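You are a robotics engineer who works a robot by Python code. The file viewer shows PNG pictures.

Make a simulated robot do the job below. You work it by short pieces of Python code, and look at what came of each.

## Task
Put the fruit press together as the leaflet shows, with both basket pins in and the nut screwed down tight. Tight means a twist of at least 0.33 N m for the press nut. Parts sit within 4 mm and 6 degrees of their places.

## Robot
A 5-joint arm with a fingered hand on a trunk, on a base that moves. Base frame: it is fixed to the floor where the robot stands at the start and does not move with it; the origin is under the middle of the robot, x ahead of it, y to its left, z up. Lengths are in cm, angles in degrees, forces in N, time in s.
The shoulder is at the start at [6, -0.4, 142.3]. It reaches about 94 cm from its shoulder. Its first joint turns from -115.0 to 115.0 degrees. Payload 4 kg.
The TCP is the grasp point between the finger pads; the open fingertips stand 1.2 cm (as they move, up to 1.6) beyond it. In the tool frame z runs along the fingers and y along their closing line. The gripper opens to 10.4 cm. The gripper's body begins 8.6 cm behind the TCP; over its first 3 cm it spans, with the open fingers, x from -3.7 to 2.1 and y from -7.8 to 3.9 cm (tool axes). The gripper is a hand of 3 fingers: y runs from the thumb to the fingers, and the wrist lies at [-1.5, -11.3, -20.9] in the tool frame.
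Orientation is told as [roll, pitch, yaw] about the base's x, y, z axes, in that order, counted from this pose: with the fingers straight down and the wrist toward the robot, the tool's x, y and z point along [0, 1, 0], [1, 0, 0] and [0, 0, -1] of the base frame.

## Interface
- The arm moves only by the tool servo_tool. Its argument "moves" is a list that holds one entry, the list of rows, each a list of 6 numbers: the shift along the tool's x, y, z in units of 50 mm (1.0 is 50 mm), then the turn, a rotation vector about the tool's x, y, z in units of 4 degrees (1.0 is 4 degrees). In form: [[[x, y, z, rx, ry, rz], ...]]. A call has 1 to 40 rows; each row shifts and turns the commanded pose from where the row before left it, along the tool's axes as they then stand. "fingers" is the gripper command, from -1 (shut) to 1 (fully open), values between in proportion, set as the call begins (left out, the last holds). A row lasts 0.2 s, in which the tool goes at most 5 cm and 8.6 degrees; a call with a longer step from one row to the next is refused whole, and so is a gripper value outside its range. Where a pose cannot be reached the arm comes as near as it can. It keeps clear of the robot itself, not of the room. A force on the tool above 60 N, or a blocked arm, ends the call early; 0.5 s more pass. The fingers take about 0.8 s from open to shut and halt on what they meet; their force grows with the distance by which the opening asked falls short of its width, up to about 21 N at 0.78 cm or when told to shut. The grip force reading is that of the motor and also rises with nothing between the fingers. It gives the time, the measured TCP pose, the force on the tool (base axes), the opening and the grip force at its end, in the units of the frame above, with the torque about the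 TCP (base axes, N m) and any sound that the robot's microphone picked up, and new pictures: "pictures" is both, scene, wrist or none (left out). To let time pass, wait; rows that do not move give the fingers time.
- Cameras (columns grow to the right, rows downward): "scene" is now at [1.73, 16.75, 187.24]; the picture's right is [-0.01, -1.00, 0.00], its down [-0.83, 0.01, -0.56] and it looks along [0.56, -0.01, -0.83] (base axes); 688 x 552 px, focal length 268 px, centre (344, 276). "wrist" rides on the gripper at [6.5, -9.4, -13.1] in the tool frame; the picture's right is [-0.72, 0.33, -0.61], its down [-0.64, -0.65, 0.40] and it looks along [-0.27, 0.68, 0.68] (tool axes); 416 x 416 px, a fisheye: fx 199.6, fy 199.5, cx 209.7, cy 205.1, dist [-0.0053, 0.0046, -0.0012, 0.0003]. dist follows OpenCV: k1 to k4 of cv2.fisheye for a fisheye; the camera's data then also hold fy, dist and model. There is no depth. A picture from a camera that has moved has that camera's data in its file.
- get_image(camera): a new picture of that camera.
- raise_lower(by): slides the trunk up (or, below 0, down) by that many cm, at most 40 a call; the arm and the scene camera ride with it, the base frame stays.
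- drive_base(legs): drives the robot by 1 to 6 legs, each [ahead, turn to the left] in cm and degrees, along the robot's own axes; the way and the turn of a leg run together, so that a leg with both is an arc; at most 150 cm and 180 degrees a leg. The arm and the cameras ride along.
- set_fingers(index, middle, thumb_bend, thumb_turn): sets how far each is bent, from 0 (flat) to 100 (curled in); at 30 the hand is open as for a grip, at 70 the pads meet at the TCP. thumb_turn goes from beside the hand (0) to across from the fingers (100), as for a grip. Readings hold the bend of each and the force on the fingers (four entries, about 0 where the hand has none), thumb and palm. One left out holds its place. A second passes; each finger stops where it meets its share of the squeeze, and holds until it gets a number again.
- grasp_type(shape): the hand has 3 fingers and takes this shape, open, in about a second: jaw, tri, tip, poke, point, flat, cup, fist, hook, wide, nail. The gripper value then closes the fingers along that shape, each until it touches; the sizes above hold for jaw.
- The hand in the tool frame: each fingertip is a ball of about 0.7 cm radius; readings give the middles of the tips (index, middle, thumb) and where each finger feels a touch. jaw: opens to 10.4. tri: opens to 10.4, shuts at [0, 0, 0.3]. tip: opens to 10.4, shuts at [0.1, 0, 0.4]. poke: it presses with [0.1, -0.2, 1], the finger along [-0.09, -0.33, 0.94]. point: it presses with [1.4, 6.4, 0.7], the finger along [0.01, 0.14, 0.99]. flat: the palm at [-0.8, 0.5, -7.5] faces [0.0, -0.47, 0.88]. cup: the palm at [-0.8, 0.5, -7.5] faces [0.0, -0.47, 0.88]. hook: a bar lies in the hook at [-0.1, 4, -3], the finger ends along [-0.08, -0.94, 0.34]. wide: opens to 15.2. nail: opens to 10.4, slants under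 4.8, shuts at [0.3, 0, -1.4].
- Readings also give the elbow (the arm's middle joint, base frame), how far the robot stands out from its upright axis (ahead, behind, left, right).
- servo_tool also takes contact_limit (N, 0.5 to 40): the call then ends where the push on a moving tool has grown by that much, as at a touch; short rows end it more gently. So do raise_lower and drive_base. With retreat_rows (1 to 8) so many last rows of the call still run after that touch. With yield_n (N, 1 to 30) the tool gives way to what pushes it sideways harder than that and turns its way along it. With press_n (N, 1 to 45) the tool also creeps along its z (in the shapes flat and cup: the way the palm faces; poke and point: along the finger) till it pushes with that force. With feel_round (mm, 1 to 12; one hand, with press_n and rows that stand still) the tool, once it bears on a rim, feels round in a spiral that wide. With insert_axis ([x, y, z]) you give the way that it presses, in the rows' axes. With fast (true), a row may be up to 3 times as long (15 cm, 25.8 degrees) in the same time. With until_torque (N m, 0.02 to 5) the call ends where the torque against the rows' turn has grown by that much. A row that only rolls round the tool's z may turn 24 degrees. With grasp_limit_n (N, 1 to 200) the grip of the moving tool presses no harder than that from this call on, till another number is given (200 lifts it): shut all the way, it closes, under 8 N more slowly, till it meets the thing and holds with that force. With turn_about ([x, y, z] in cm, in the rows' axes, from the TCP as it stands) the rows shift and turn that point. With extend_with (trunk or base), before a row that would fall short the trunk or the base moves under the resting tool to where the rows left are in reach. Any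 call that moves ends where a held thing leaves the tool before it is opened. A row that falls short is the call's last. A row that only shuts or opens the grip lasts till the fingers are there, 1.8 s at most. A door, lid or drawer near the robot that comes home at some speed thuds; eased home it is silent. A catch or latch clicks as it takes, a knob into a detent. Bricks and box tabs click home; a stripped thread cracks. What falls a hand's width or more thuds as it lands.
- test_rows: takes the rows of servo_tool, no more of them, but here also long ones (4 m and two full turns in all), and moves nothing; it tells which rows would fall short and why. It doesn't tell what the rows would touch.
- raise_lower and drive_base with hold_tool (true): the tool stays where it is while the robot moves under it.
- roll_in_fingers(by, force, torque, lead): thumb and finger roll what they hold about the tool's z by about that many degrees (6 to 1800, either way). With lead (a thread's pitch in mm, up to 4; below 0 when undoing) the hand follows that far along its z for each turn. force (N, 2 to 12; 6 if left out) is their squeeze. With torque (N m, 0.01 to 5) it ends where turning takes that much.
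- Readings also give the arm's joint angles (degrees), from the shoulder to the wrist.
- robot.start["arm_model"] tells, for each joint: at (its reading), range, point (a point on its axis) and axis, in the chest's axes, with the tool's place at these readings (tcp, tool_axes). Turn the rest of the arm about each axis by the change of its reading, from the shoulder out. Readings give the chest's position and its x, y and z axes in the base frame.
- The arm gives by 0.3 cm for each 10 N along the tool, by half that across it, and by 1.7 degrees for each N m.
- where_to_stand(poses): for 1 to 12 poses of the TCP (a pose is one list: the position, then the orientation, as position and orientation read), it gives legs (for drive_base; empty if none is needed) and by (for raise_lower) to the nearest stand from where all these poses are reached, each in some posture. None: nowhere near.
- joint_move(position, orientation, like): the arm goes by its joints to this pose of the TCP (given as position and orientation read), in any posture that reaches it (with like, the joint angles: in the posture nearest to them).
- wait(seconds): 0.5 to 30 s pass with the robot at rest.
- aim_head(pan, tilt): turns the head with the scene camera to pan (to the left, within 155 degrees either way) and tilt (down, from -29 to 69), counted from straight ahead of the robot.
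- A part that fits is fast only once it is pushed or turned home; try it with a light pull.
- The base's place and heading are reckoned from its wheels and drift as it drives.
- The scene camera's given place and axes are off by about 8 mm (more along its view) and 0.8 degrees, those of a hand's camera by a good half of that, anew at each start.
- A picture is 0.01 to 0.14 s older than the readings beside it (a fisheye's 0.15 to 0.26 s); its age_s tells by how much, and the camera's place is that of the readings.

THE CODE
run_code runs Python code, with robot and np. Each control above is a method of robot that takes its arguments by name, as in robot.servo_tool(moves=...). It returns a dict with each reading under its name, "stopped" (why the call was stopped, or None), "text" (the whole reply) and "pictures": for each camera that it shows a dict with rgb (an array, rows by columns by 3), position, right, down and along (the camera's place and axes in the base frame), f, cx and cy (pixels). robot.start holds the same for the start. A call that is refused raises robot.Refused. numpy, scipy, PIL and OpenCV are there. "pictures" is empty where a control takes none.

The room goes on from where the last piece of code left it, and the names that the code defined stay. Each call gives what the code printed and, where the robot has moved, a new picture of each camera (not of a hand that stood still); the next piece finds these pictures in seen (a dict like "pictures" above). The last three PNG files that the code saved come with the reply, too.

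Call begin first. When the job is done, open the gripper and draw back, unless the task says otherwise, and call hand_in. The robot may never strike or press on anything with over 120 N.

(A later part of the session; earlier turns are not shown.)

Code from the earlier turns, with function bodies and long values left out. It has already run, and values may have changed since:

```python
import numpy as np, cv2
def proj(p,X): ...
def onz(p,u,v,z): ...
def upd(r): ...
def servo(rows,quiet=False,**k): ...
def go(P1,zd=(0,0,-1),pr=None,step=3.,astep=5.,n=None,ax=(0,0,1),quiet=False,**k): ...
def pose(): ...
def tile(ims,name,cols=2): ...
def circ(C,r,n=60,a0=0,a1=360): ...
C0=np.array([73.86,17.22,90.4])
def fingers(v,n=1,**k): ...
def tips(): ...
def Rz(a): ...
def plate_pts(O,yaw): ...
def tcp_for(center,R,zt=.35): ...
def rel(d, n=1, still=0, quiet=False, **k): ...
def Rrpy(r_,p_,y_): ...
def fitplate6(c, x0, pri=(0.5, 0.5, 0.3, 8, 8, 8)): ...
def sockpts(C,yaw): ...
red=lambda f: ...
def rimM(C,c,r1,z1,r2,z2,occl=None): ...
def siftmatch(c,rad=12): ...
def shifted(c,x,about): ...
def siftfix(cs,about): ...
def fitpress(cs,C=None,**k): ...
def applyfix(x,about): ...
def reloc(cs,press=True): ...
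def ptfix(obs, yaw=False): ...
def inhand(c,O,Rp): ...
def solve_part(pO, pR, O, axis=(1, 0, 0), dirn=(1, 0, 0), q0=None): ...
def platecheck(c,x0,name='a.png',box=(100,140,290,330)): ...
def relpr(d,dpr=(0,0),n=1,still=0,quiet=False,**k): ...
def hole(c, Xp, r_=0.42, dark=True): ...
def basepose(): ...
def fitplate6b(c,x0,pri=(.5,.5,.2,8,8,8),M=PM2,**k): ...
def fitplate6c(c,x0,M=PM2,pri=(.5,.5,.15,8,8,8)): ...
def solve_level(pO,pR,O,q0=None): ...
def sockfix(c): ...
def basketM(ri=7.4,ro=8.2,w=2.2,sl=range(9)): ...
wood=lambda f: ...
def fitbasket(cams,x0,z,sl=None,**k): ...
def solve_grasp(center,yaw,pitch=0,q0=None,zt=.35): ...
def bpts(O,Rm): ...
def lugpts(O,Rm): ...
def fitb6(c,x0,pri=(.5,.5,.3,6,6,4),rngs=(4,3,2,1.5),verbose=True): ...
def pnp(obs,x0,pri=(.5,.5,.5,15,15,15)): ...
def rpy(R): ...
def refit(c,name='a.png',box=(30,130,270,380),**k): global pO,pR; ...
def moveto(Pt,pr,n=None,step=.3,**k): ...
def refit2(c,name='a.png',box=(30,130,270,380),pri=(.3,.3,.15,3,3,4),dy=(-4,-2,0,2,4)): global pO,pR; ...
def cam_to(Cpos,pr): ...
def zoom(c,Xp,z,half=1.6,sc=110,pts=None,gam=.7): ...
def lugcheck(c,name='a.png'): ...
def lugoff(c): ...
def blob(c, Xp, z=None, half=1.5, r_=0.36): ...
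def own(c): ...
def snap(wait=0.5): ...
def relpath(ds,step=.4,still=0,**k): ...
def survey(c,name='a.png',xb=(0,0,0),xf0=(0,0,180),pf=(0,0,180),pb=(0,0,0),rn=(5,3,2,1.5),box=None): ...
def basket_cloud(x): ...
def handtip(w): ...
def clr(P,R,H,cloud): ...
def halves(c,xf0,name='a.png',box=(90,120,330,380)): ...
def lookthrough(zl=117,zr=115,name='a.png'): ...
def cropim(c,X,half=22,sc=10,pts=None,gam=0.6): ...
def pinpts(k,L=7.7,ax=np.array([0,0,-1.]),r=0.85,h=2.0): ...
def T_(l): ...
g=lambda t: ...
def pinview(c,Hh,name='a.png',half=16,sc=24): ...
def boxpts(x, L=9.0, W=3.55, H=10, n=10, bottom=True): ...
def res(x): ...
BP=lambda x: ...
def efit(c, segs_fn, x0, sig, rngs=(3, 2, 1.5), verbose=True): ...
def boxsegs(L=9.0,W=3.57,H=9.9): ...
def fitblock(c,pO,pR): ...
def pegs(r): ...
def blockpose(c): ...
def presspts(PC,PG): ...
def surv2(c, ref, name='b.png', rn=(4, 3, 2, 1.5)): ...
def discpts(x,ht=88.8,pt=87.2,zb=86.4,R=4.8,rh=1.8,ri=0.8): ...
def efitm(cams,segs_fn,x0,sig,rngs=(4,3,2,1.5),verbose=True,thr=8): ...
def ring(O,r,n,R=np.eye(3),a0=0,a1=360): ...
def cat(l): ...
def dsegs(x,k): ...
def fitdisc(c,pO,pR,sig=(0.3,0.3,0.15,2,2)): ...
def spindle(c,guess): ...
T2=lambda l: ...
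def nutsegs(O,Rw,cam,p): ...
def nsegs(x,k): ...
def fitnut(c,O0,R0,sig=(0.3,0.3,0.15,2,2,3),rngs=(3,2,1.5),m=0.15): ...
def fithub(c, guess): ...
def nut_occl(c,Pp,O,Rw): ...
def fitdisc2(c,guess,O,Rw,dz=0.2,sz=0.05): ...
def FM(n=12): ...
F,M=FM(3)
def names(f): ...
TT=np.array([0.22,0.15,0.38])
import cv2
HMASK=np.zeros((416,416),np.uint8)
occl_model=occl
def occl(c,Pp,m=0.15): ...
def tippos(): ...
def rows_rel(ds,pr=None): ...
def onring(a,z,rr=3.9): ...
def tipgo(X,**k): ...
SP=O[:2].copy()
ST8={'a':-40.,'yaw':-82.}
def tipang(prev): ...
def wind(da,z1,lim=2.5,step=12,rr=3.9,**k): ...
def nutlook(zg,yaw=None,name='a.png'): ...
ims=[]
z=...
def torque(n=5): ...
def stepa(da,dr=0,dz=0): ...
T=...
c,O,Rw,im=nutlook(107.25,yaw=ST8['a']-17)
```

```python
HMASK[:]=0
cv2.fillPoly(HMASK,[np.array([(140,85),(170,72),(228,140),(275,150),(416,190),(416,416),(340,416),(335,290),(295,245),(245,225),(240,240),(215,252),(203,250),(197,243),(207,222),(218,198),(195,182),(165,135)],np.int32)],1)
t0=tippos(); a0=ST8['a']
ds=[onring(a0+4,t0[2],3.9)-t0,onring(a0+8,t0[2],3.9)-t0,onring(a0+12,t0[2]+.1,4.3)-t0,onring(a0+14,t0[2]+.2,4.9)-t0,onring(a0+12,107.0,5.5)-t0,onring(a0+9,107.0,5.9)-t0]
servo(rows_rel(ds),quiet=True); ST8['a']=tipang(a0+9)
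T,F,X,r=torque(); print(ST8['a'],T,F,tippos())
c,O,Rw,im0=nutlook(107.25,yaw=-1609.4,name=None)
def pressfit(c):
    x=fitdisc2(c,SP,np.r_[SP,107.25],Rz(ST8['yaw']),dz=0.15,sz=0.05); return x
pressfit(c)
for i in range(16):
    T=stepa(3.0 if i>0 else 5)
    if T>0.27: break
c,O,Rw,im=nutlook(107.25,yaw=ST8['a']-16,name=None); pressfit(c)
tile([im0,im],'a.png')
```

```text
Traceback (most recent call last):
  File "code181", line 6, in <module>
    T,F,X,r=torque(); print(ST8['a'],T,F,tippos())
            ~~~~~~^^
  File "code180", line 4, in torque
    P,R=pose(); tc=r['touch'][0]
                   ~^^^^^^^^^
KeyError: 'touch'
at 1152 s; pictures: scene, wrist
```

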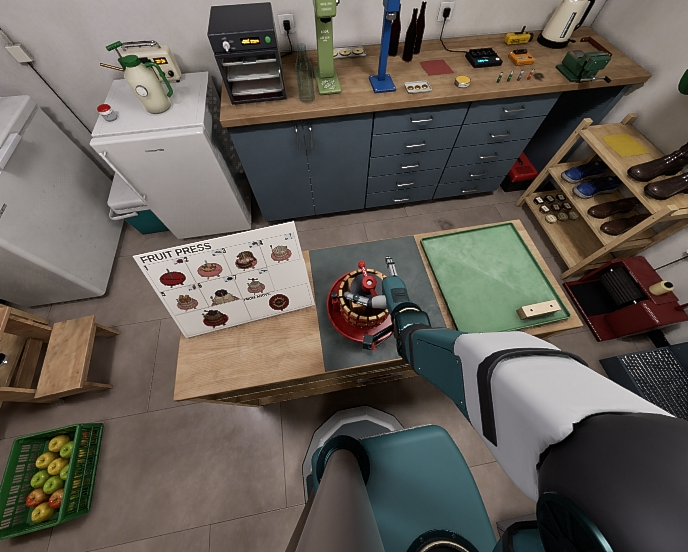

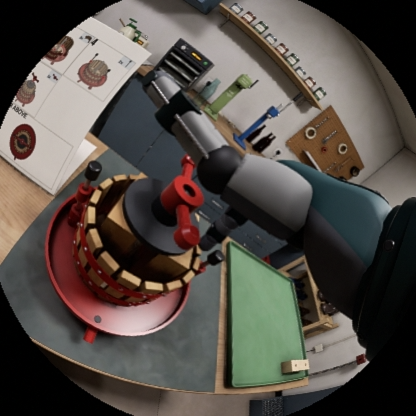

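```python
def torque(n=5):
    r=servo([[0]*6]*n,quiet=True)
    G=Rz(basepose()[2]-r['robot x, y, heading'][2]); F=G@np.array(r['mean force'])
    P,R=pose(); tc=(r.get('touch') or [None])[0]
    X=P+R@(np.array(tc,float) if isinstance(tc,(list,tuple)) and len(tc)==3 else TT)
    d=X[:2]-SP; T=(d[0]*F[1]-d[1]*F[0])/100
    return T,F,X,r
T,F,X,r=torque(); print(ST8['a'],T,F,tippos())
c,O,Rw,im0=nutlook(107.25,yaw=-1609.4,name=None)
def pressfit(c):
    x=fitdisc2(c,SP,np.r_[SP,107.25],Rz(ST8['yaw']),dz=0.15,sz=0.05); return x
pressfit(c)
for i in range(16):
    T=stepa(3.0 if i>0 else 5)
    if T>0.27: break
c,O,Rw,im=nutlook(107.25,yaw=ST8['a']-16,name=None); pressfit(c)
tile([im0,im],'a.png')
```

```text
-1588.46295818144 -0.0015050014342340256 [-0.08 -0.02 -0.18] [ 69.14  14.31 106.92]
efitm [ 0.06 -0.05  0.07  0.2  -0.15 -1.21] n 72 med 0.28
nut [ 73.98  17.35 107.32] yaw -1610.6 turned 1528.6 tilt [0.11 0.22]
efitm [74.34 17.35  0.01] n 50 med 0.13
a -1592.5 T -0.006 F [0.01 0.13 0.27] lever 5.69 z 107.04 ff 0.0 tip [0.25, 0.13, 0.36] []
a -1594.5 T 0.162 F [ 0.52 -2.93  0.42] lever 5.53 z 107.32 ff 2.6 tip [0.22, 0.18, 0.37] []
a -1597.2 T 0.166 F [ 0.44 -3.07  0.29] lever 5.43 z 107.42 ff 2.9 tip [0.22, 0.18, 0.37] []
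a -1599.8 T 0.218 F [ 0.19 -4.14  0.25] lever 5.38 z 107.37 ff 3.7 tip [0.23, 0.24, 0.37] []
a -1602.6 T 0.266 F [ 0.18 -5.04 -0.03] lever 5.38 z 107.39 ff 4.5 tip [0.23, 0.24, 0.37] []
a -1605.5 T 0.303 F [ 0.06 -5.83 -0.04] lever 5.28 z 107.48 ff 5.0 tip [0.24, 0.31, 0.39] []
efitm [ 0.25 -0.15  0.29  0.04 -0.67  0.62] n 58 med 0.3
nut [ 73.8   17.47 107.54] yaw -1620.9 turned 1538.9 tilt [0.67 0.03]
efitm [74.35 17.34  0.15] n 47 med 0.19
at 1169 s; pictures: scene, wrist, a.png
```

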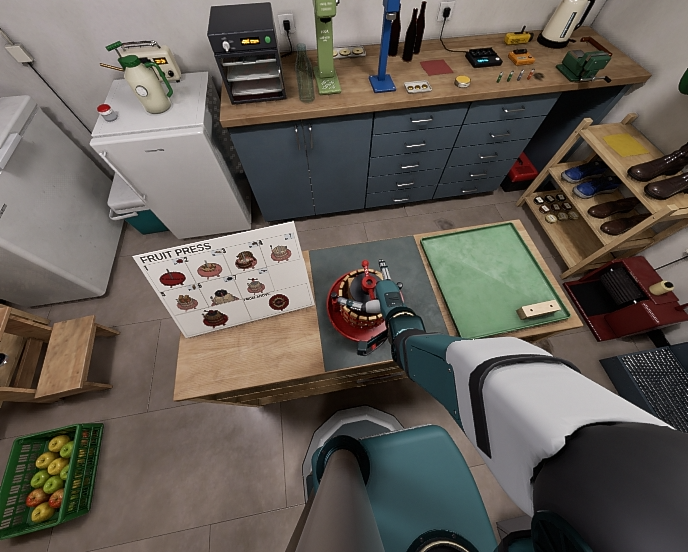

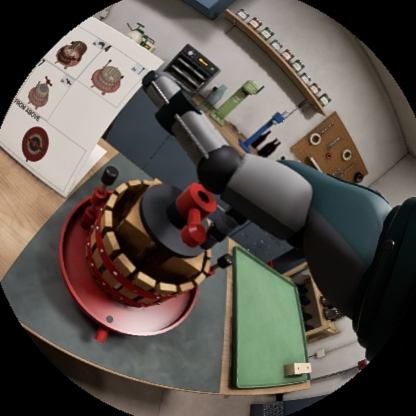

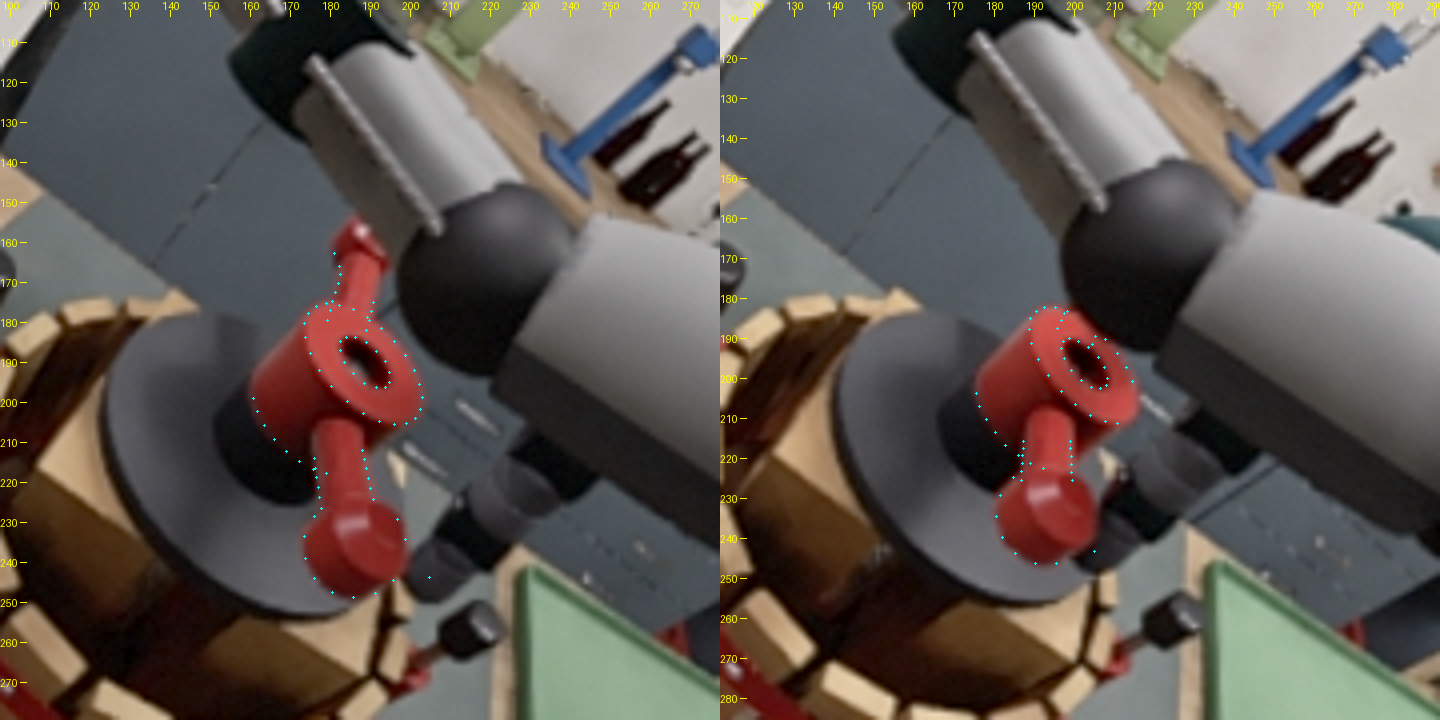

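```python
print(tippos())
for i in range(12):
    t=tippos(); r0=np.hypot(*(t[:2]-SP))
    T=stepa(2.2,dr=float(np.clip(5.75-r0,-0.08,0.08)),dz=float(np.clip(107.0-t[2],-0.06,0.06)))
    if T>0.43: break
Ts=[torque(8)[0] for i in range(3)]; print(Ts)
c,O,Rw,im=nutlook(107.25,yaw=ST8['a']-16); pressfit(c)
```

```text
[ 68.61  15.86 106.97]
a -1607.3 T 0.279 F [ 1.44 -4.94  0.42] lever 5.48 z 107.59 ff 4.7 tip [0.19, 0.37, 0.44] []
a -1608.9 T 0.38 F [ 0.41 -7.22  0.45] lever 5.27 z 107.33 ff 6.6 tip [0.21, 0.41, 0.39] []
a -1611.6 T 0.387 F [ 1.03 -7.09 -0.61] lever 5.41 z 107.54 ff 6.6 tip [0.05, 0.5, 0.38] []
a -1613.4 T 0.415 F [ 1.67 -7.5   0.59] lever 5.5 z 107.55 ff 7.0 tip [0.05, 0.5, 0.38] []
a -1614.9 T 0.503 F [ 0.48 -9.27 -0.9 ] lever 5.43 z 107.46 ff 8.3 tip [0.05, 0.5, 0.38] []
[np.float64(0.3882741712453896), np.float64(0.3146966019341601), np.float64(0.31149701753106585)]
efitm [ 0.05 -0.02  0.03 -0.01  0.   -0.49] n 40 med 0.23
nut [ 73.99  17.35 107.28] yaw -1631.4 turned 1549.4 tilt [-0.   -0.01]
efitm [74.27 17.33  0.09] n 39 med 0.2
at 1187 s; pictures: scene, wrist, a.png
```

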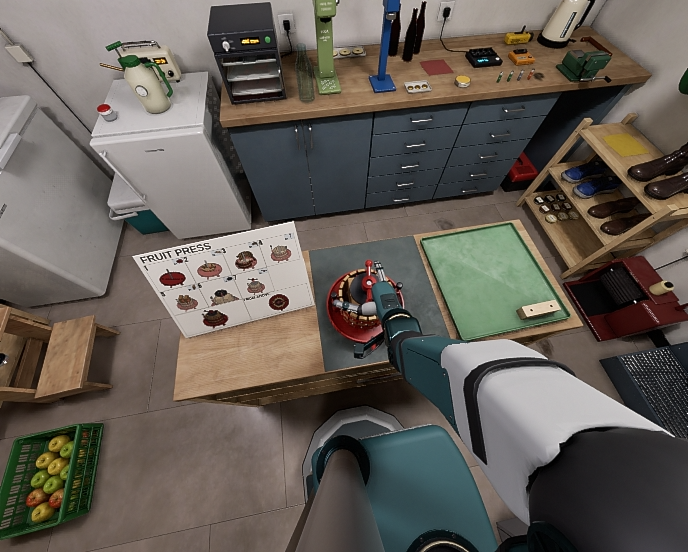

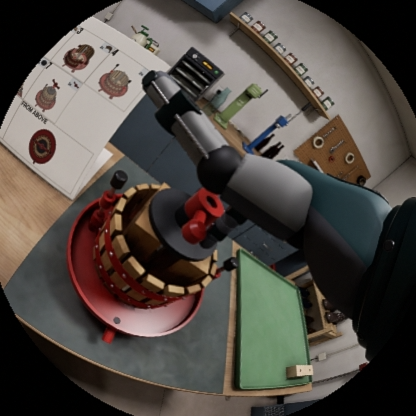

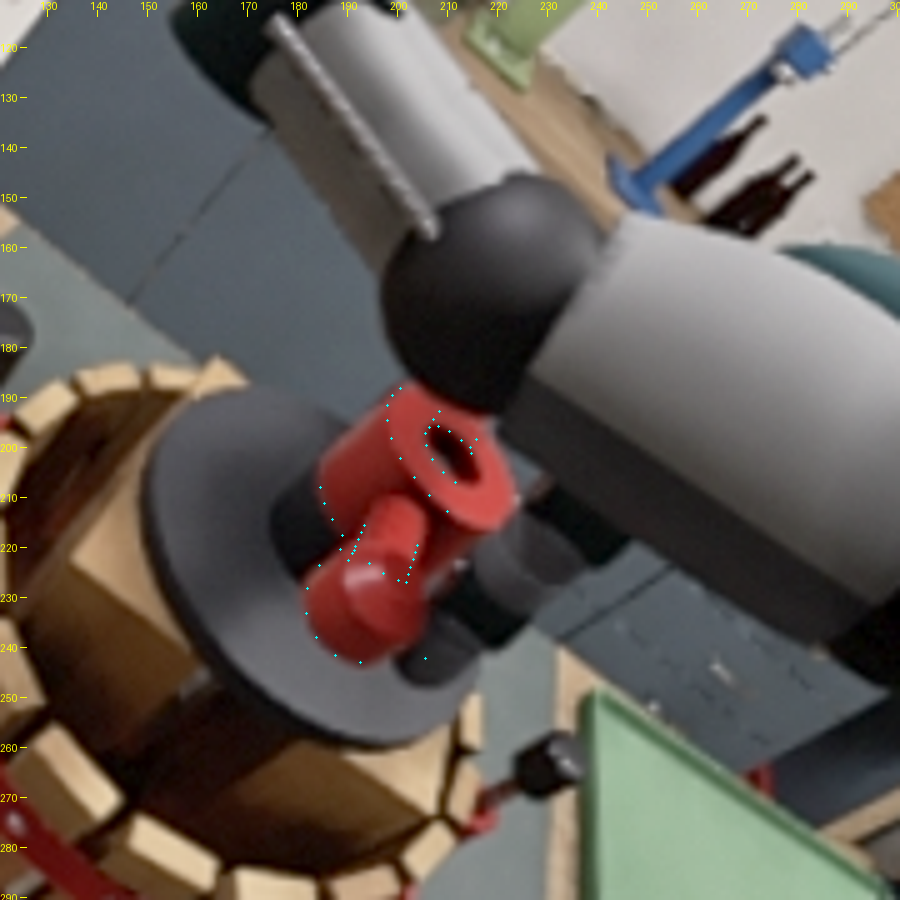

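```python
def basketpose(c,x0=(74.05,17.35,0.0)):
    # slat-top outlines + pin knobs
    def sf(x,k):
        Pp=[];Tt=[];O=np.array([x[0],x[1],99.9+x[3]])
        for s_ in (1,-1):
            C=np.r_[O[:2],101.2+x[3]]+Rz(x[2])@np.array([0,9.4*s_,0]); d=(c['position']-C)/np.linalg.norm(c['position']-C); e1=np.cross([0,0,1.],d); e1/=np.linalg.norm(e1)
            for z in (-0.4,0,0.3):
                for t in (1,-1): Pp.append(C+e1*0.85*t+[0,0,z]); Tt.append([0,0,1.])
        return np.array(Pp),np.array(Tt)
    return sf
pins=[]
for s_ in (1,-1): pins+=pinpts(np.array([74.05,17.33+9.42*s_,101.9]),h=1.5,L=4)
cropim(c,np.array([74,17.3,99]),half=95,sc=6,pts=pins+list(circ(np.array([74.03,17.3,92.05]),12.0,60)),gam=0.7).save('a.png')
for i in range(3):
    T,F,X,r=torque(10); print(r['time'],round(T,3),F,X,r['fingertips'][0],r['bend'][0])
```

```text
1189.8 0.286 [ 1.2  -5.3  -0.66] [ 68.62  17.44 107.49] [0.08, 0.35, 0.39] 69.0
1191.9 0.283 [ 1.13 -5.28 -0.95] [ 68.65  17.49 107.53] [0.08, 0.35, 0.39] 69.0
1194.3 0.285 [ 1.03 -5.34 -0.86] [ 68.7   17.34 107.52] [0.08, 0.35, 0.39] 69.0
at 1194 s; pictures: scene, wrist, a.png
```

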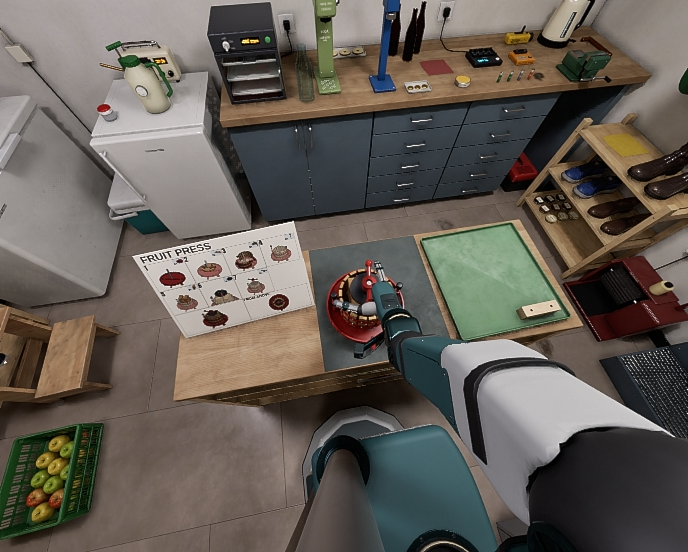

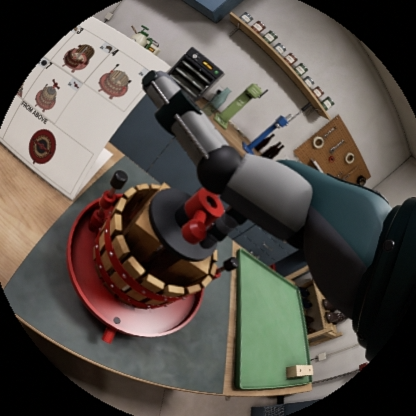

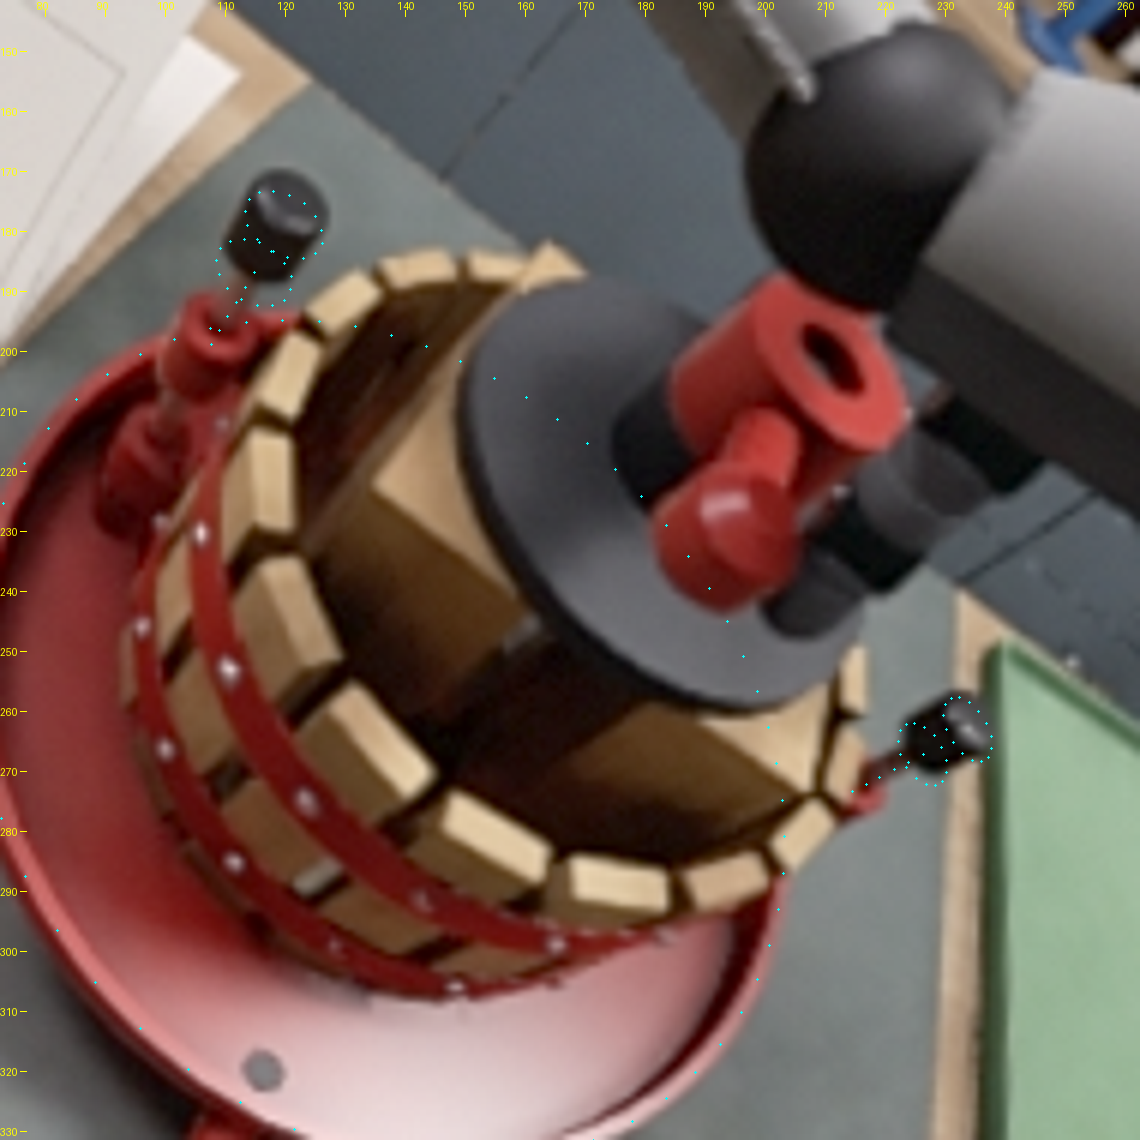

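```python
def nutyaw():
    c=snap(0.5)
    O,Rw=fitnut_q(c,np.array([74.0,17.35,107.28]),Rz(ST8['yaw']))
    yy=np.degrees(np.arctan2(Rw[1,0],Rw[0,0])); yy+=360*np.round((ST8['yaw']-yy)/360); ST8['yaw']=yy; return yy,O,c
import io,contextlib
def fitnut_q(c,O,Rw):
    with contextlib.redirect_stdout(io.StringIO()):
        return fitnut(c,O,Rw,sig=(0.08,0.08,0.08,0.1,0.1,6),rngs=(3,2,1.5))
y,O,c=nutyaw(); print(y,O)
for i in range(8):
    t=tippos(); r0=np.hypot(*(t[:2]-SP))
    T=stepa(1.4,dr=float(np.clip(5.75-r0,-0.04,0.04)),dz=float(np.clip(107.0-t[2],-0.03,0.03)))
    y,O,c=nutyaw(); T2_,F,X,r=torque(4); print('    nut yaw',round(y,1),O,'T later',round(T2_,3),r['bend'][0])
    if min(T,T2_)>0.44 or T>0.55: break
cropim(c,np.array([74,17.3,106]),half=60,sc=8,pts=fitnut.pts,gam=0.7).save('a.png')
```

```text
-1631.4970196292024 [ 73.99  17.36 107.28]
a -1617.0 T 0.345 F [ 0.89 -6.33  0.6 ] lever 5.49 z 107.48 ff 6.3 tip [0.08, 0.35, 0.39] []
    nut yaw -1632.4 [ 73.87  17.41 107.26] T later 0.321 69.0
a -1618.6 T 0.451 F [-0.27 -8.14 -0.61] lever 5.54 z 107.65 ff 7.7 tip [0.23, 0.35, 0.39] []
    nut yaw -1633.2 [ 73.98  17.36 107.21] T later 0.366 70.0
a -1619.4 T 0.436 F [ 1.   -7.96  0.68] lever 5.54 z 107.54 ff 7.6 tip [0.17, 0.31, 0.38] []
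    nut yaw -1635.2 [ 73.97  17.21 107.3 ] T later 0.353 70.0
a -1620.6 T 0.453 F [ 0.61 -8.59 -0.53] lever 5.37 z 107.67 ff 7.7 tip [0.17, 0.31, 0.38] []
    nut yaw -1635.8 [ 73.98  17.36 107.27] T later 0.36 70.0
a -1622.0 T 0.47 F [ 0.54 -8.78  0.48] lever 5.41 z 107.54 ff 8.3 tip [0.17, 0.31, 0.38] []
    nut yaw -1637.3 [ 73.83  17.23 107.27] T later 0.419 70.0
a -1623.1 T 0.474 F [ 0.91 -8.8   0.95] lever 5.5 z 107.53 ff 8.5 tip [0.06, 0.41, 0.41] []
    nut yaw -1638.9 [ 73.99  17.4  107.18] T later 0.423 69.0
a -1624.8 T 0.451 F [ 0.86 -8.54  0.98] lever 5.47 z 107.65 ff 8.3 tip [0.06, 0.41, 0.41] []
    nut yaw -1639.8 [ 74.02  17.39 107.34] T later 0.419 69.0
a -1625.9 T 0.61 F [ -0.04 -11.29   0.66] lever 5.48 z 107.51 ff 10.6 tip [0.22, 0.35, 0.41] []
    nut yaw -1641.2 [ 73.8   17.41 107.27] T later 0.479 70.0
at 1229 s; pictures: scene, wrist, a.png
```

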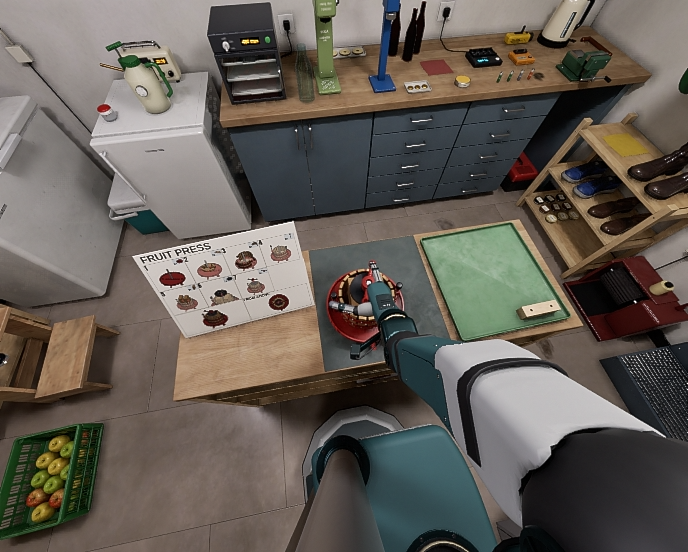

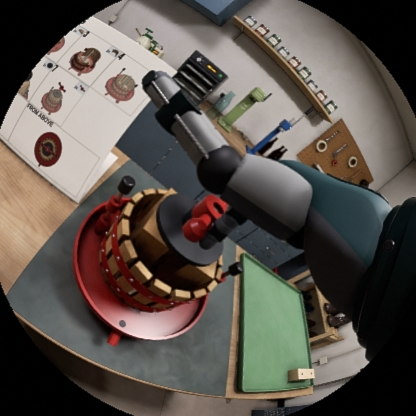

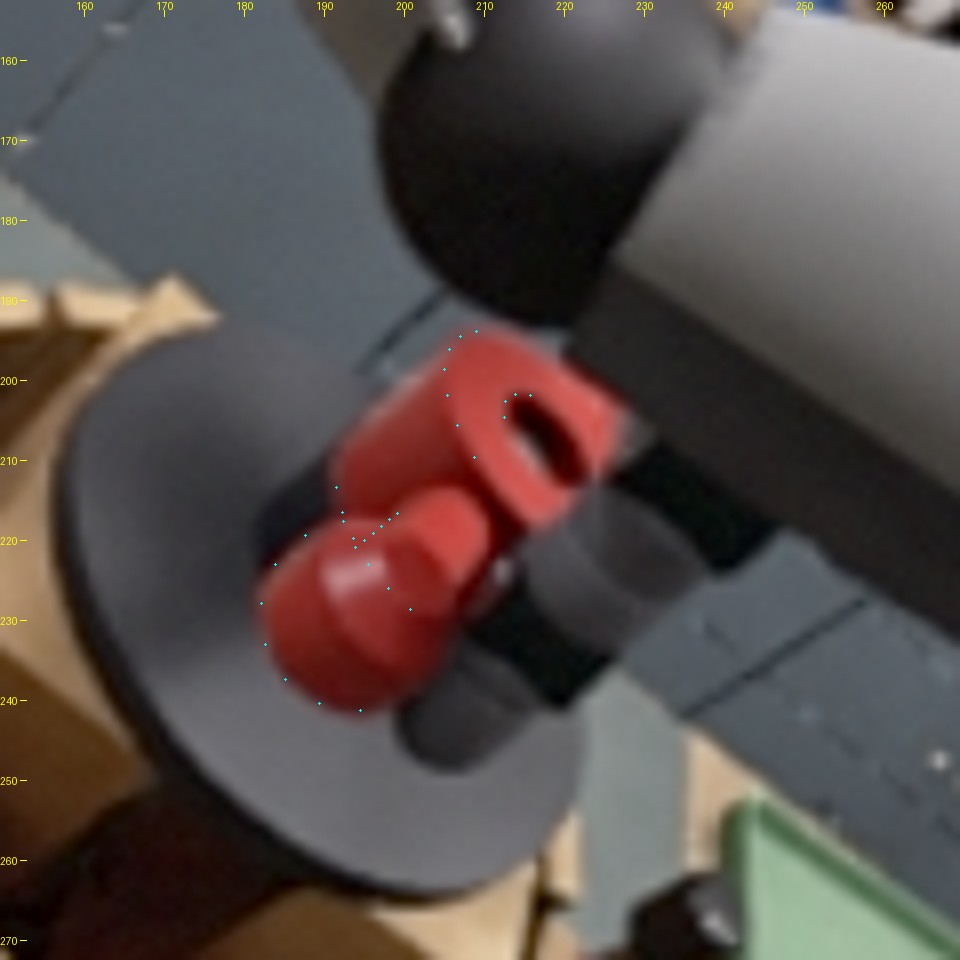

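```python
for i in range(5):
    T,F,X,r=torque(12); print(r['time'],round(T,3),F,X,r['moment'],r['bend'][0])
y,O,c=nutyaw(); print(y)
```

```text
1231.2 0.448 [ 0.12 -8.27  0.72] [ 68.6   18.41 107.65] [0.03, 0.01, -0.06] 70.0
1234.0 0.423 [ 0.09 -7.79  0.86] [ 68.6   18.6  107.69] [0.04, 0.03, -0.04] 70.0
1236.8 0.408 [ 0.18 -7.56  0.53] [ 68.61  18.46 107.76] [0.07, -0.01, -0.05] 70.0
1239.4 0.41 [ 0.17 -7.52  0.69] [ 68.56  18.48 107.7 ] [0.03, 0.02, -0.05] 70.0
1242.2 0.405 [ 0.22 -7.56  0.68] [ 68.66  18.42 107.7 ] [0.02, -0.01, -0.02] 70.0
-1641.9219498251798
at 1244 s; pictures: scene, wrist
```

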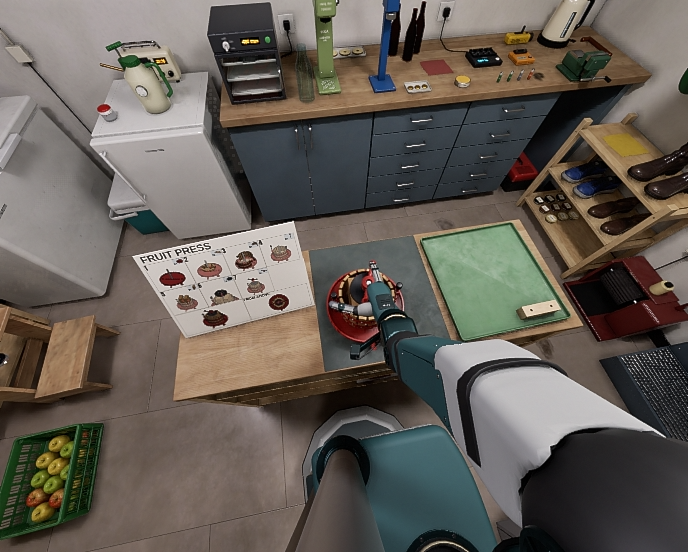

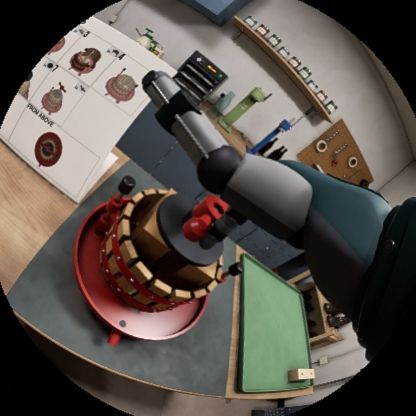

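```python
for i in range(7):
    t=tippos(); r0=np.hypot(*(t[:2]-SP))
    T=stepa(0.75)
    T2_,F,X,r=torque(14); print('   later',round(T2_,3), [l for l in r['text'].split('\n') if 'sound' in l.lower() or 'heard' in l.lower()])
    if T>0.6 or T2_>0.51: break
for i in range(4):
    T,F,X,r=torque(12); print(r['time'],round(T,3),F,X,r['bend'][0])
y,O,c=nutyaw(); print(y,O)
```

```text
a -1627.8 T 0.505 F [ 0.15 -9.39 -0.66] lever 5.51 z 107.54 ff 8.6 tip [0.22, 0.35, 0.41] []
   later 0.465 []
a -1629.1 T 0.531 F [-0.52 -9.37  0.51] lever 5.75 z 107.56 ff 9.3 tip [0.22, 0.35, 0.41] []
   later 0.472 []
a -1630.3 T 0.438 F [-0.4  -8.04  0.69] lever 5.6 z 107.4 ff 8.0 tip [0.22, 0.35, 0.41] []
   later 0.447 []
a -1630.7 T 0.582 F [ -1.1  -10.41   1.02] lever 5.62 z 107.47 ff 10.2 tip [0.28, 0.2, 0.38] []
   later 0.539 []
1266.3 0.546 [-1.02 -9.69  0.8 ] [ 68.55  18.7  107.54] 70.0
1268.8 0.531 [-0.9  -9.62  0.76] [ 68.65  18.68 107.55] 71.0
1271.3 0.542 [-0.8  -9.64  0.76] [ 68.53  18.6  107.5 ] 71.0
1273.9 0.523 [-0.83 -9.44  0.71] [ 68.61  18.67 107.58] 71.0
-1639.7221878617763 [ 74.02  17.42 107.26]
at 1274 s; pictures: scene, wrist
```

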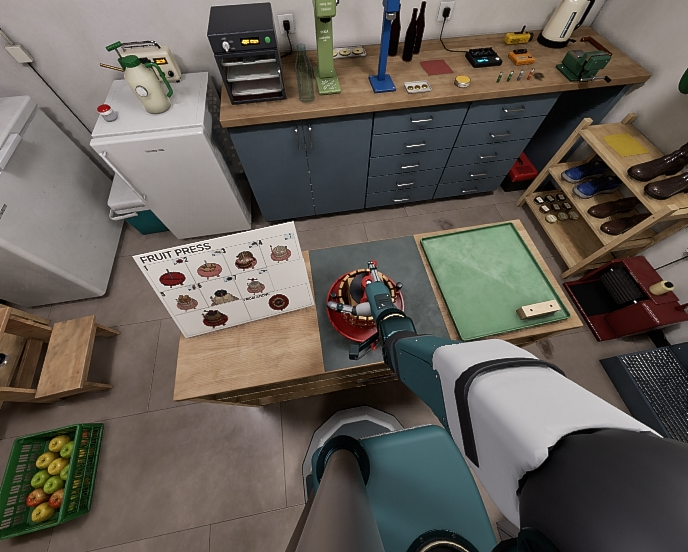

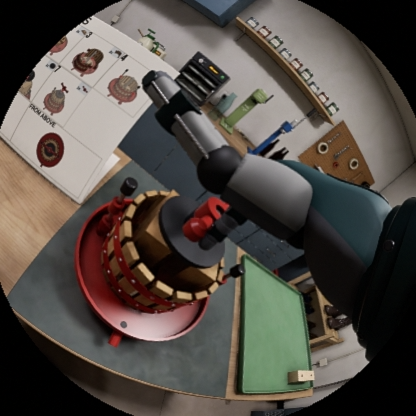

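```python
t0=tippos(); a0=tipang(ST8['a']); r0=np.hypot(*(t0[:2]-SP))
servo(rows_rel([onring(a0+k,t0[2],r0)-t0 for k in (1,2,3,4,6,8,11,14)]),quiet=True)
print(torque()[:2])
rel([0,0,6],n=8,quiet=True,contact_limit=3)
go([72,12,118],pr=(143,0),quiet=True)
r=robot.grasp_type(shape='jaw'); upd(r)
r=robot.wait(seconds=3); upd(r); print(r['fingertips'])
fingers(1.0,n=3)
occl=occl_model
go([81.5,10,115],pr=(150,0),quiet=True)
c=snap(); cT=c
r=survey(c,xf0=(0.05,0.14,180.2),xb=(0.05,0.16,0.2),rn=(4,3,2,1.5),name='b.png'); print(r[:2])
O,Rw=fitnut(c,np.array([74.0,17.35,107.28]),Rz(-1643),sig=(0.2,0.2,0.2,1.5,1.5,6),rngs=(5,3,2,1.5)); print(O,rpy(Rw))
cropim(c,np.array([74,17.3,100]),half=88,sc=6,gam=0.7).save('a.png')
```

```text
(np.float64(-0.0033451840997991596), array([ 0.28,  0.06, -0.24]))
[[0.65, 5.68, 0.23], [-1.04, 5.9, 0.5], [0.16, -5.86, 0.2]]
press [0.39 0.04]
back half [0.01 0.14] -0.1
front half [0.02 0.09] 179.8
front plate [-0.44 -0.03] 174.9
back plate [-0.06 -0.04] -5.0
[array([74.26, 17.4 , -0.12]), array([ 74.27,  17.36, 179.78])]
efitm [-0.19  0.04  0.18 -2.32  1.24 -0.94] n 84 med 0.24
[ 74.16  17.24 107.46] [ -2.33   1.22 156.04]
at 1291 s; pictures: scene, wrist, b.png, a.png
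```

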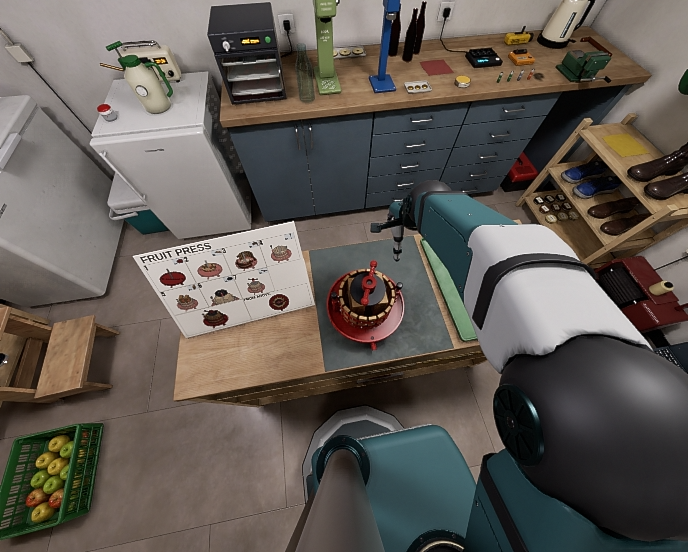

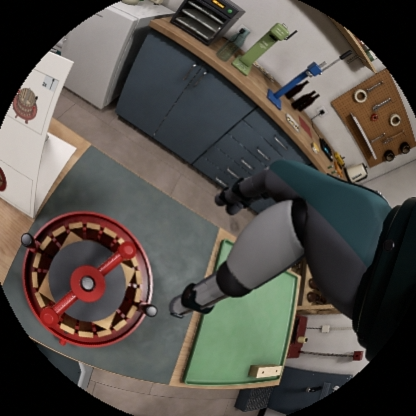

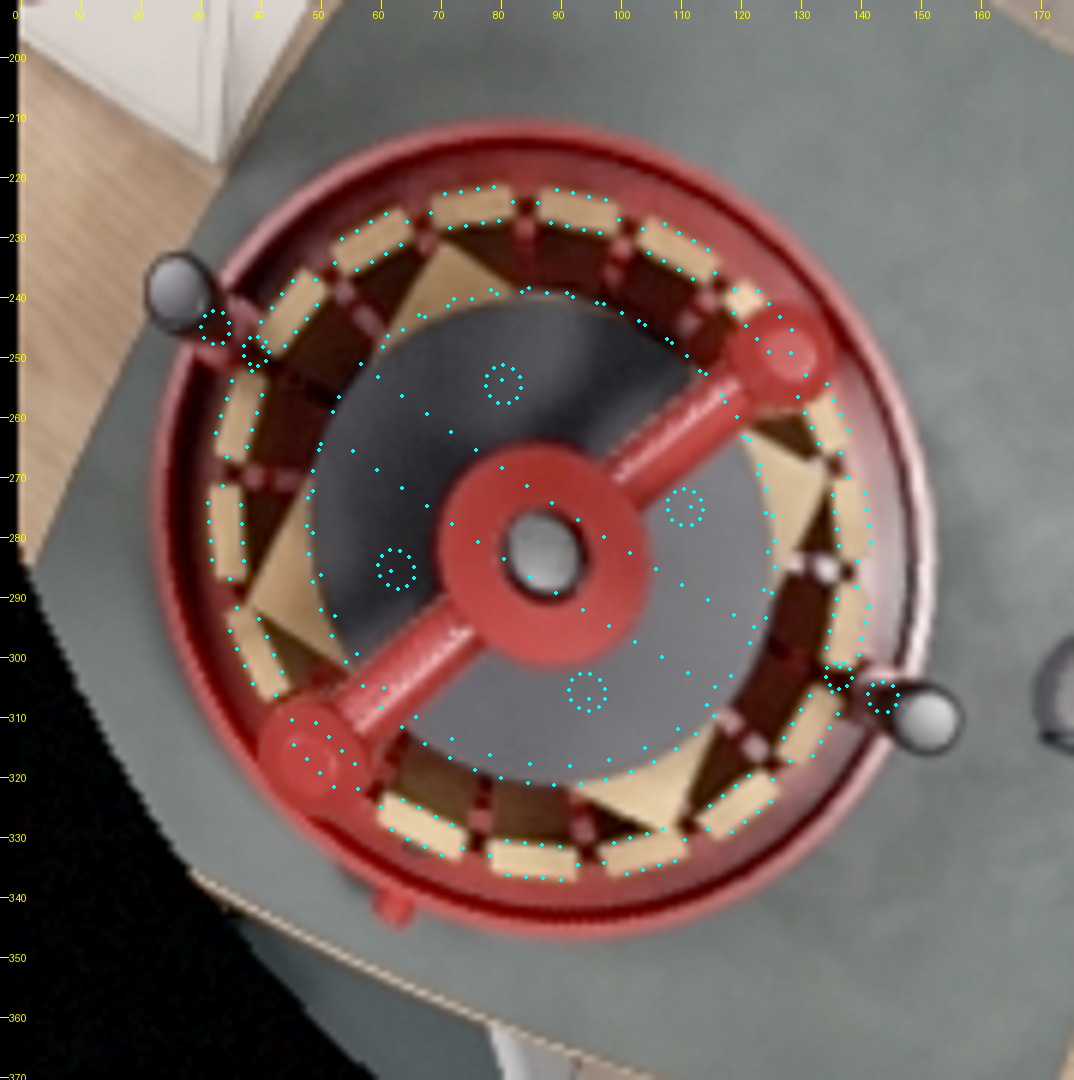

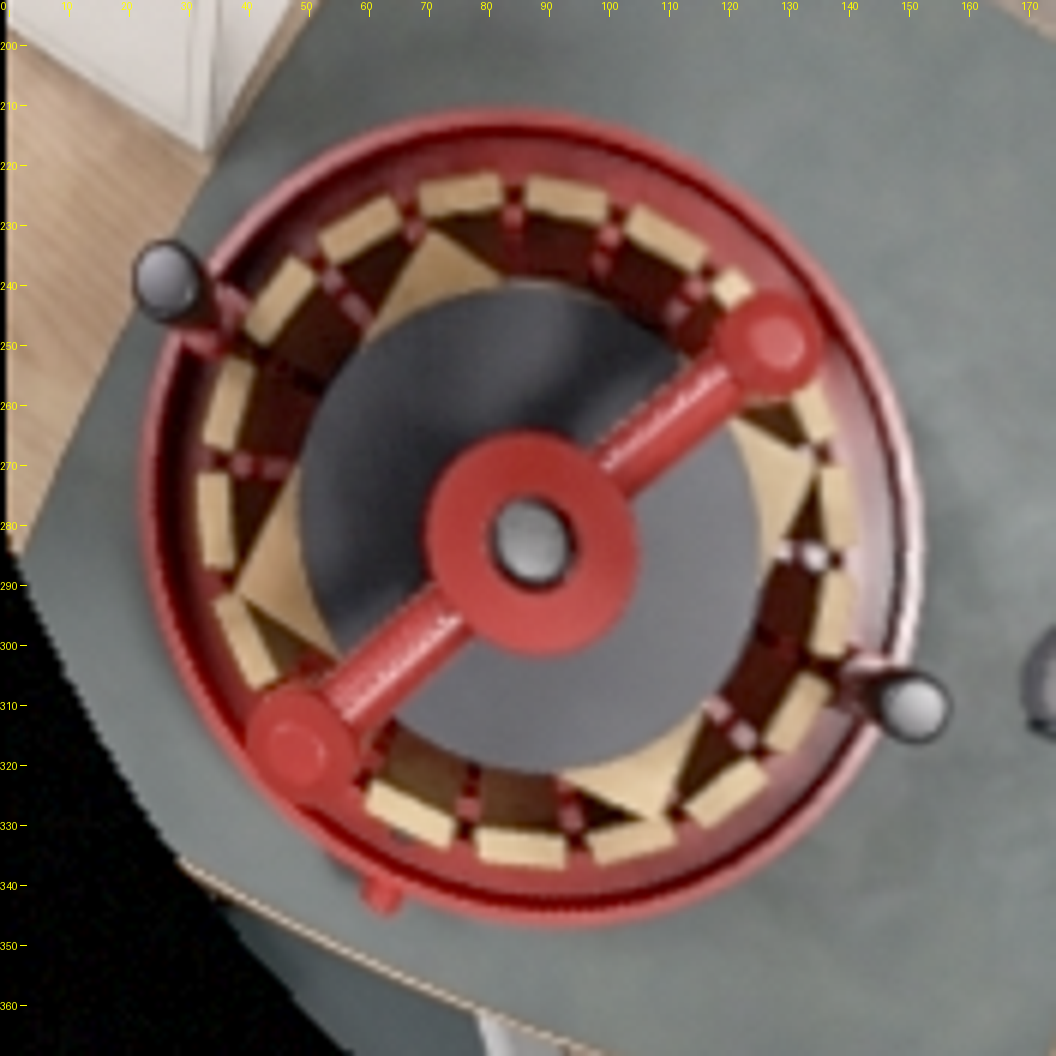

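```python
PC=C0+[0.39,0.04,0]
for nm,p,e in (('L far',(70.3,230.8),(4.5,4.98)),('L near',(37.3,291.3),(-4.5,4.98)),('R far',(134.8,271.5),(4.5,-4.98)),('R near',(108,328.8),(-4.5,-4.98))):
    print(nm,(onz(cT,*p,102.25)-PC)[:2]-e)
go([70,6,118],pr=(143,0),quiet=True)
go([60,9,112],pr=(130,0),quiet=True)
go([60,9,103],pr=(118,0),quiet=True)
c=snap()
pins=[]
for s_ in (1,-1): pins+=pinpts(np.array([74.2,17.35+9.42*s_,101.9]),h=1.5,L=11.4)
cropim(c,np.array([74,17.3,99]),half=85,sc=7,gam=0.6).save('a.png')
print([proj(c,np.array([74.2,17.35+9.42*s_,101.9])) for s_ in (1,-1)],[proj(cT,np.array([74.25,17.35+9.42*s_,101.9])) for s_ in (1,-1)])
```

```text
L far [-0.05 -0.15]
L near [-0.01  0.24]
R far [-0.49 -0.16]
R near [-0.11  0.31]
IK residual 0.9010783689043007 [-73.91   7.24 147.   -23.22  -0.06]
path residual 0.9010783689041089
IK residual 2.3595262079684236 [-73.98  36.93 147.   -65.    -0.04]
path residual 2.44693712529984
[array([ 71.88, 142.22]), array([172.39, 201.79])] [array([ 25.94, 241.31]), array([151.17, 310.17])]
at 1299 s; pictures: scene, wrist, a.png
```

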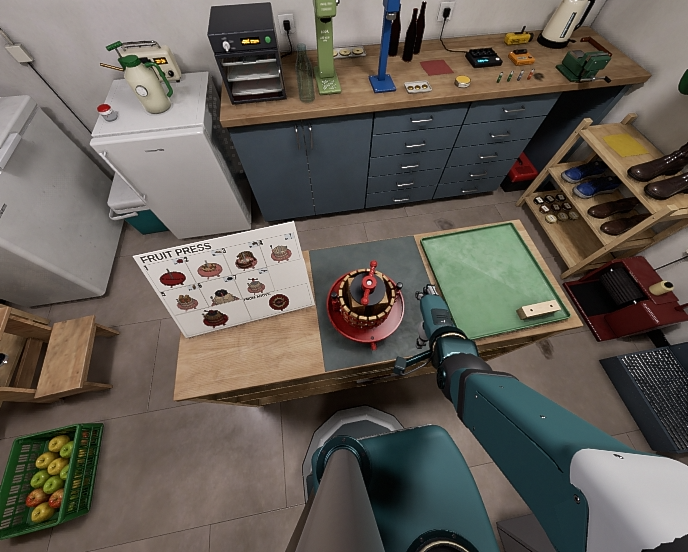

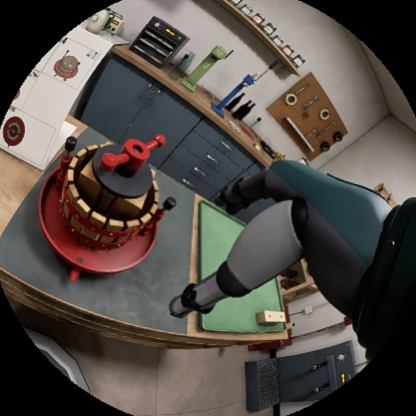

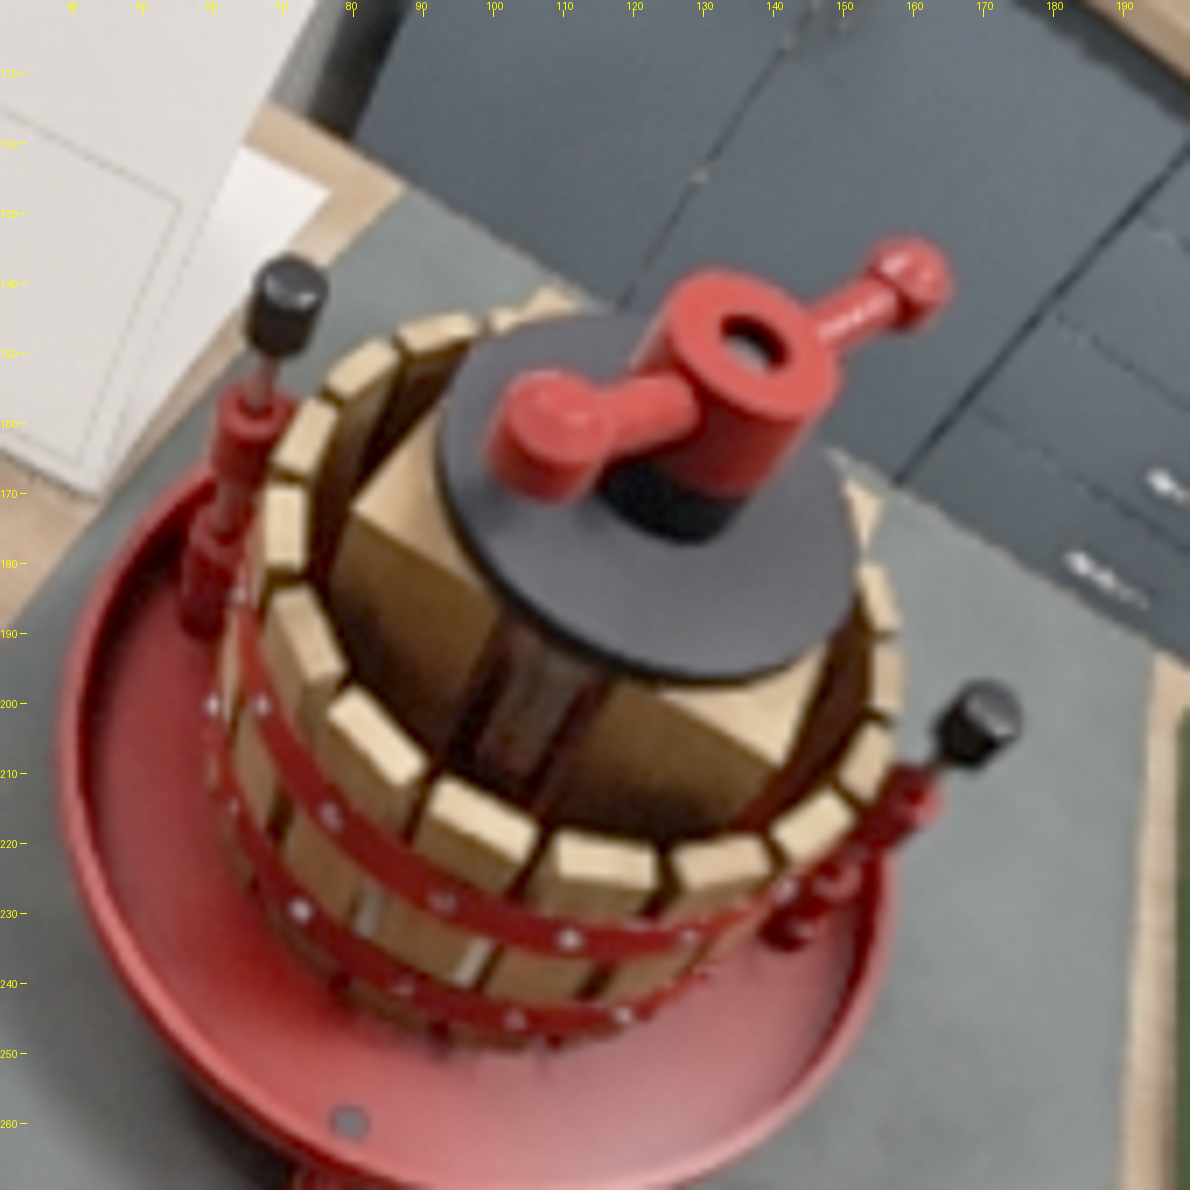

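```python
cSide=c
go([62,6,113],pr=(135,0),quiet=True)
go([72,6,117],pr=(143,0),quiet=True)
go([80,9,113],pr=(150,0),quiet=True); cA=snap()
go([86,8,113],pr=(152,0),quiet=True); cB=snap()
def fitall(c):
    with contextlib.redirect_stdout(io.StringIO()):
        r=survey(c,xf0=(0.05,0.14,180.2),xb=(0.05,0.16,0.2),rn=(4,3,2,1.5),name='b.png')
    ctr=(r[0][:2]+r[1][:2])/2-[0.02,0.08]; yaw=(r[0][2]+r[1][2]-180)/2
    out=[];pts=[]
    for s_ in (1,-1):
        def sf0(x):
            R_=Rz(x[2]); O=np.array([x[0],x[1],102.25]); Pp=[];Tt=[]
            for e in (1,-1):
                for t in np.linspace(-1.6,1.6,12): Pp.append(O+R_@[4.5*e,t,0]); Tt.append(R_[:,1])
            for t in np.linspace(-4.3,4.3,30): Pp.append(O+R_@[t,1.785*s_,0]); Tt.append(R_[:,0])
            return np.array(Pp),np.array(Tt)
        x0=[ctr[0]-0.1,ctr[1]+3.2*s_,-2.5]; Pp=sf0(x0)[0]
        o=c['position']; q=Pp+(o-Pp)*((102.95-Pp[:,2])/(o[2]-Pp[:,2]))[:,None]
        vis=(np.hypot(*(q[:,:2]-ctr).T)>5.3)&(np.hypot(*(Pp[:,:2]-ctr).T)>5.3)&~nut_occl(c,Pp,np.r_[ctr,107.3],Rz(156))
        x=efitm([c],lambda x,k:tuple(a[vis] for a in sf0(x)),x0,[1,1,5],rngs=(2.5,2,1.5)); pts+=list(sf0(x)[0][vis])
        print('block',s_,(x[:2]-ctr-[0,3.2*s_]).round(2),round(x[2]-yaw,1))
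    return cropim(c,np.r_[ctr,100],half=66,sc=5,pts=pts,gam=0.7)
tile([fitall(c_) for c_ in (cT,cA,cB)],'a.png',cols=2)
```

```text
efitm [74.21 20.52 -2.36] n 28 med 0.07
block 1 [-0.04  0.02] -2.2
efitm [74.08 14.12 -2.05] n 26 med 0.14
block -1 [-0.16  0.02] -1.9
efitm [74.19 20.43 -2.1 ] n 27 med 0.09
block 1 [-0.04  0.02] -1.8
efitm [74.05 14.06 -2.09] n 28 med 0.09
block -1 [-0.18  0.05] -1.8
efitm [74.29 20.51 -2.25] n 25 med 0.06
block 1 [-0.01  0.01] -1.9
efitm [74.15 14.13 -2.65] n 26 med 0.1
block -1 [-0.15  0.03] -2.3
at 1309 s; pictures: scene, wrist, b.png, a.png
```

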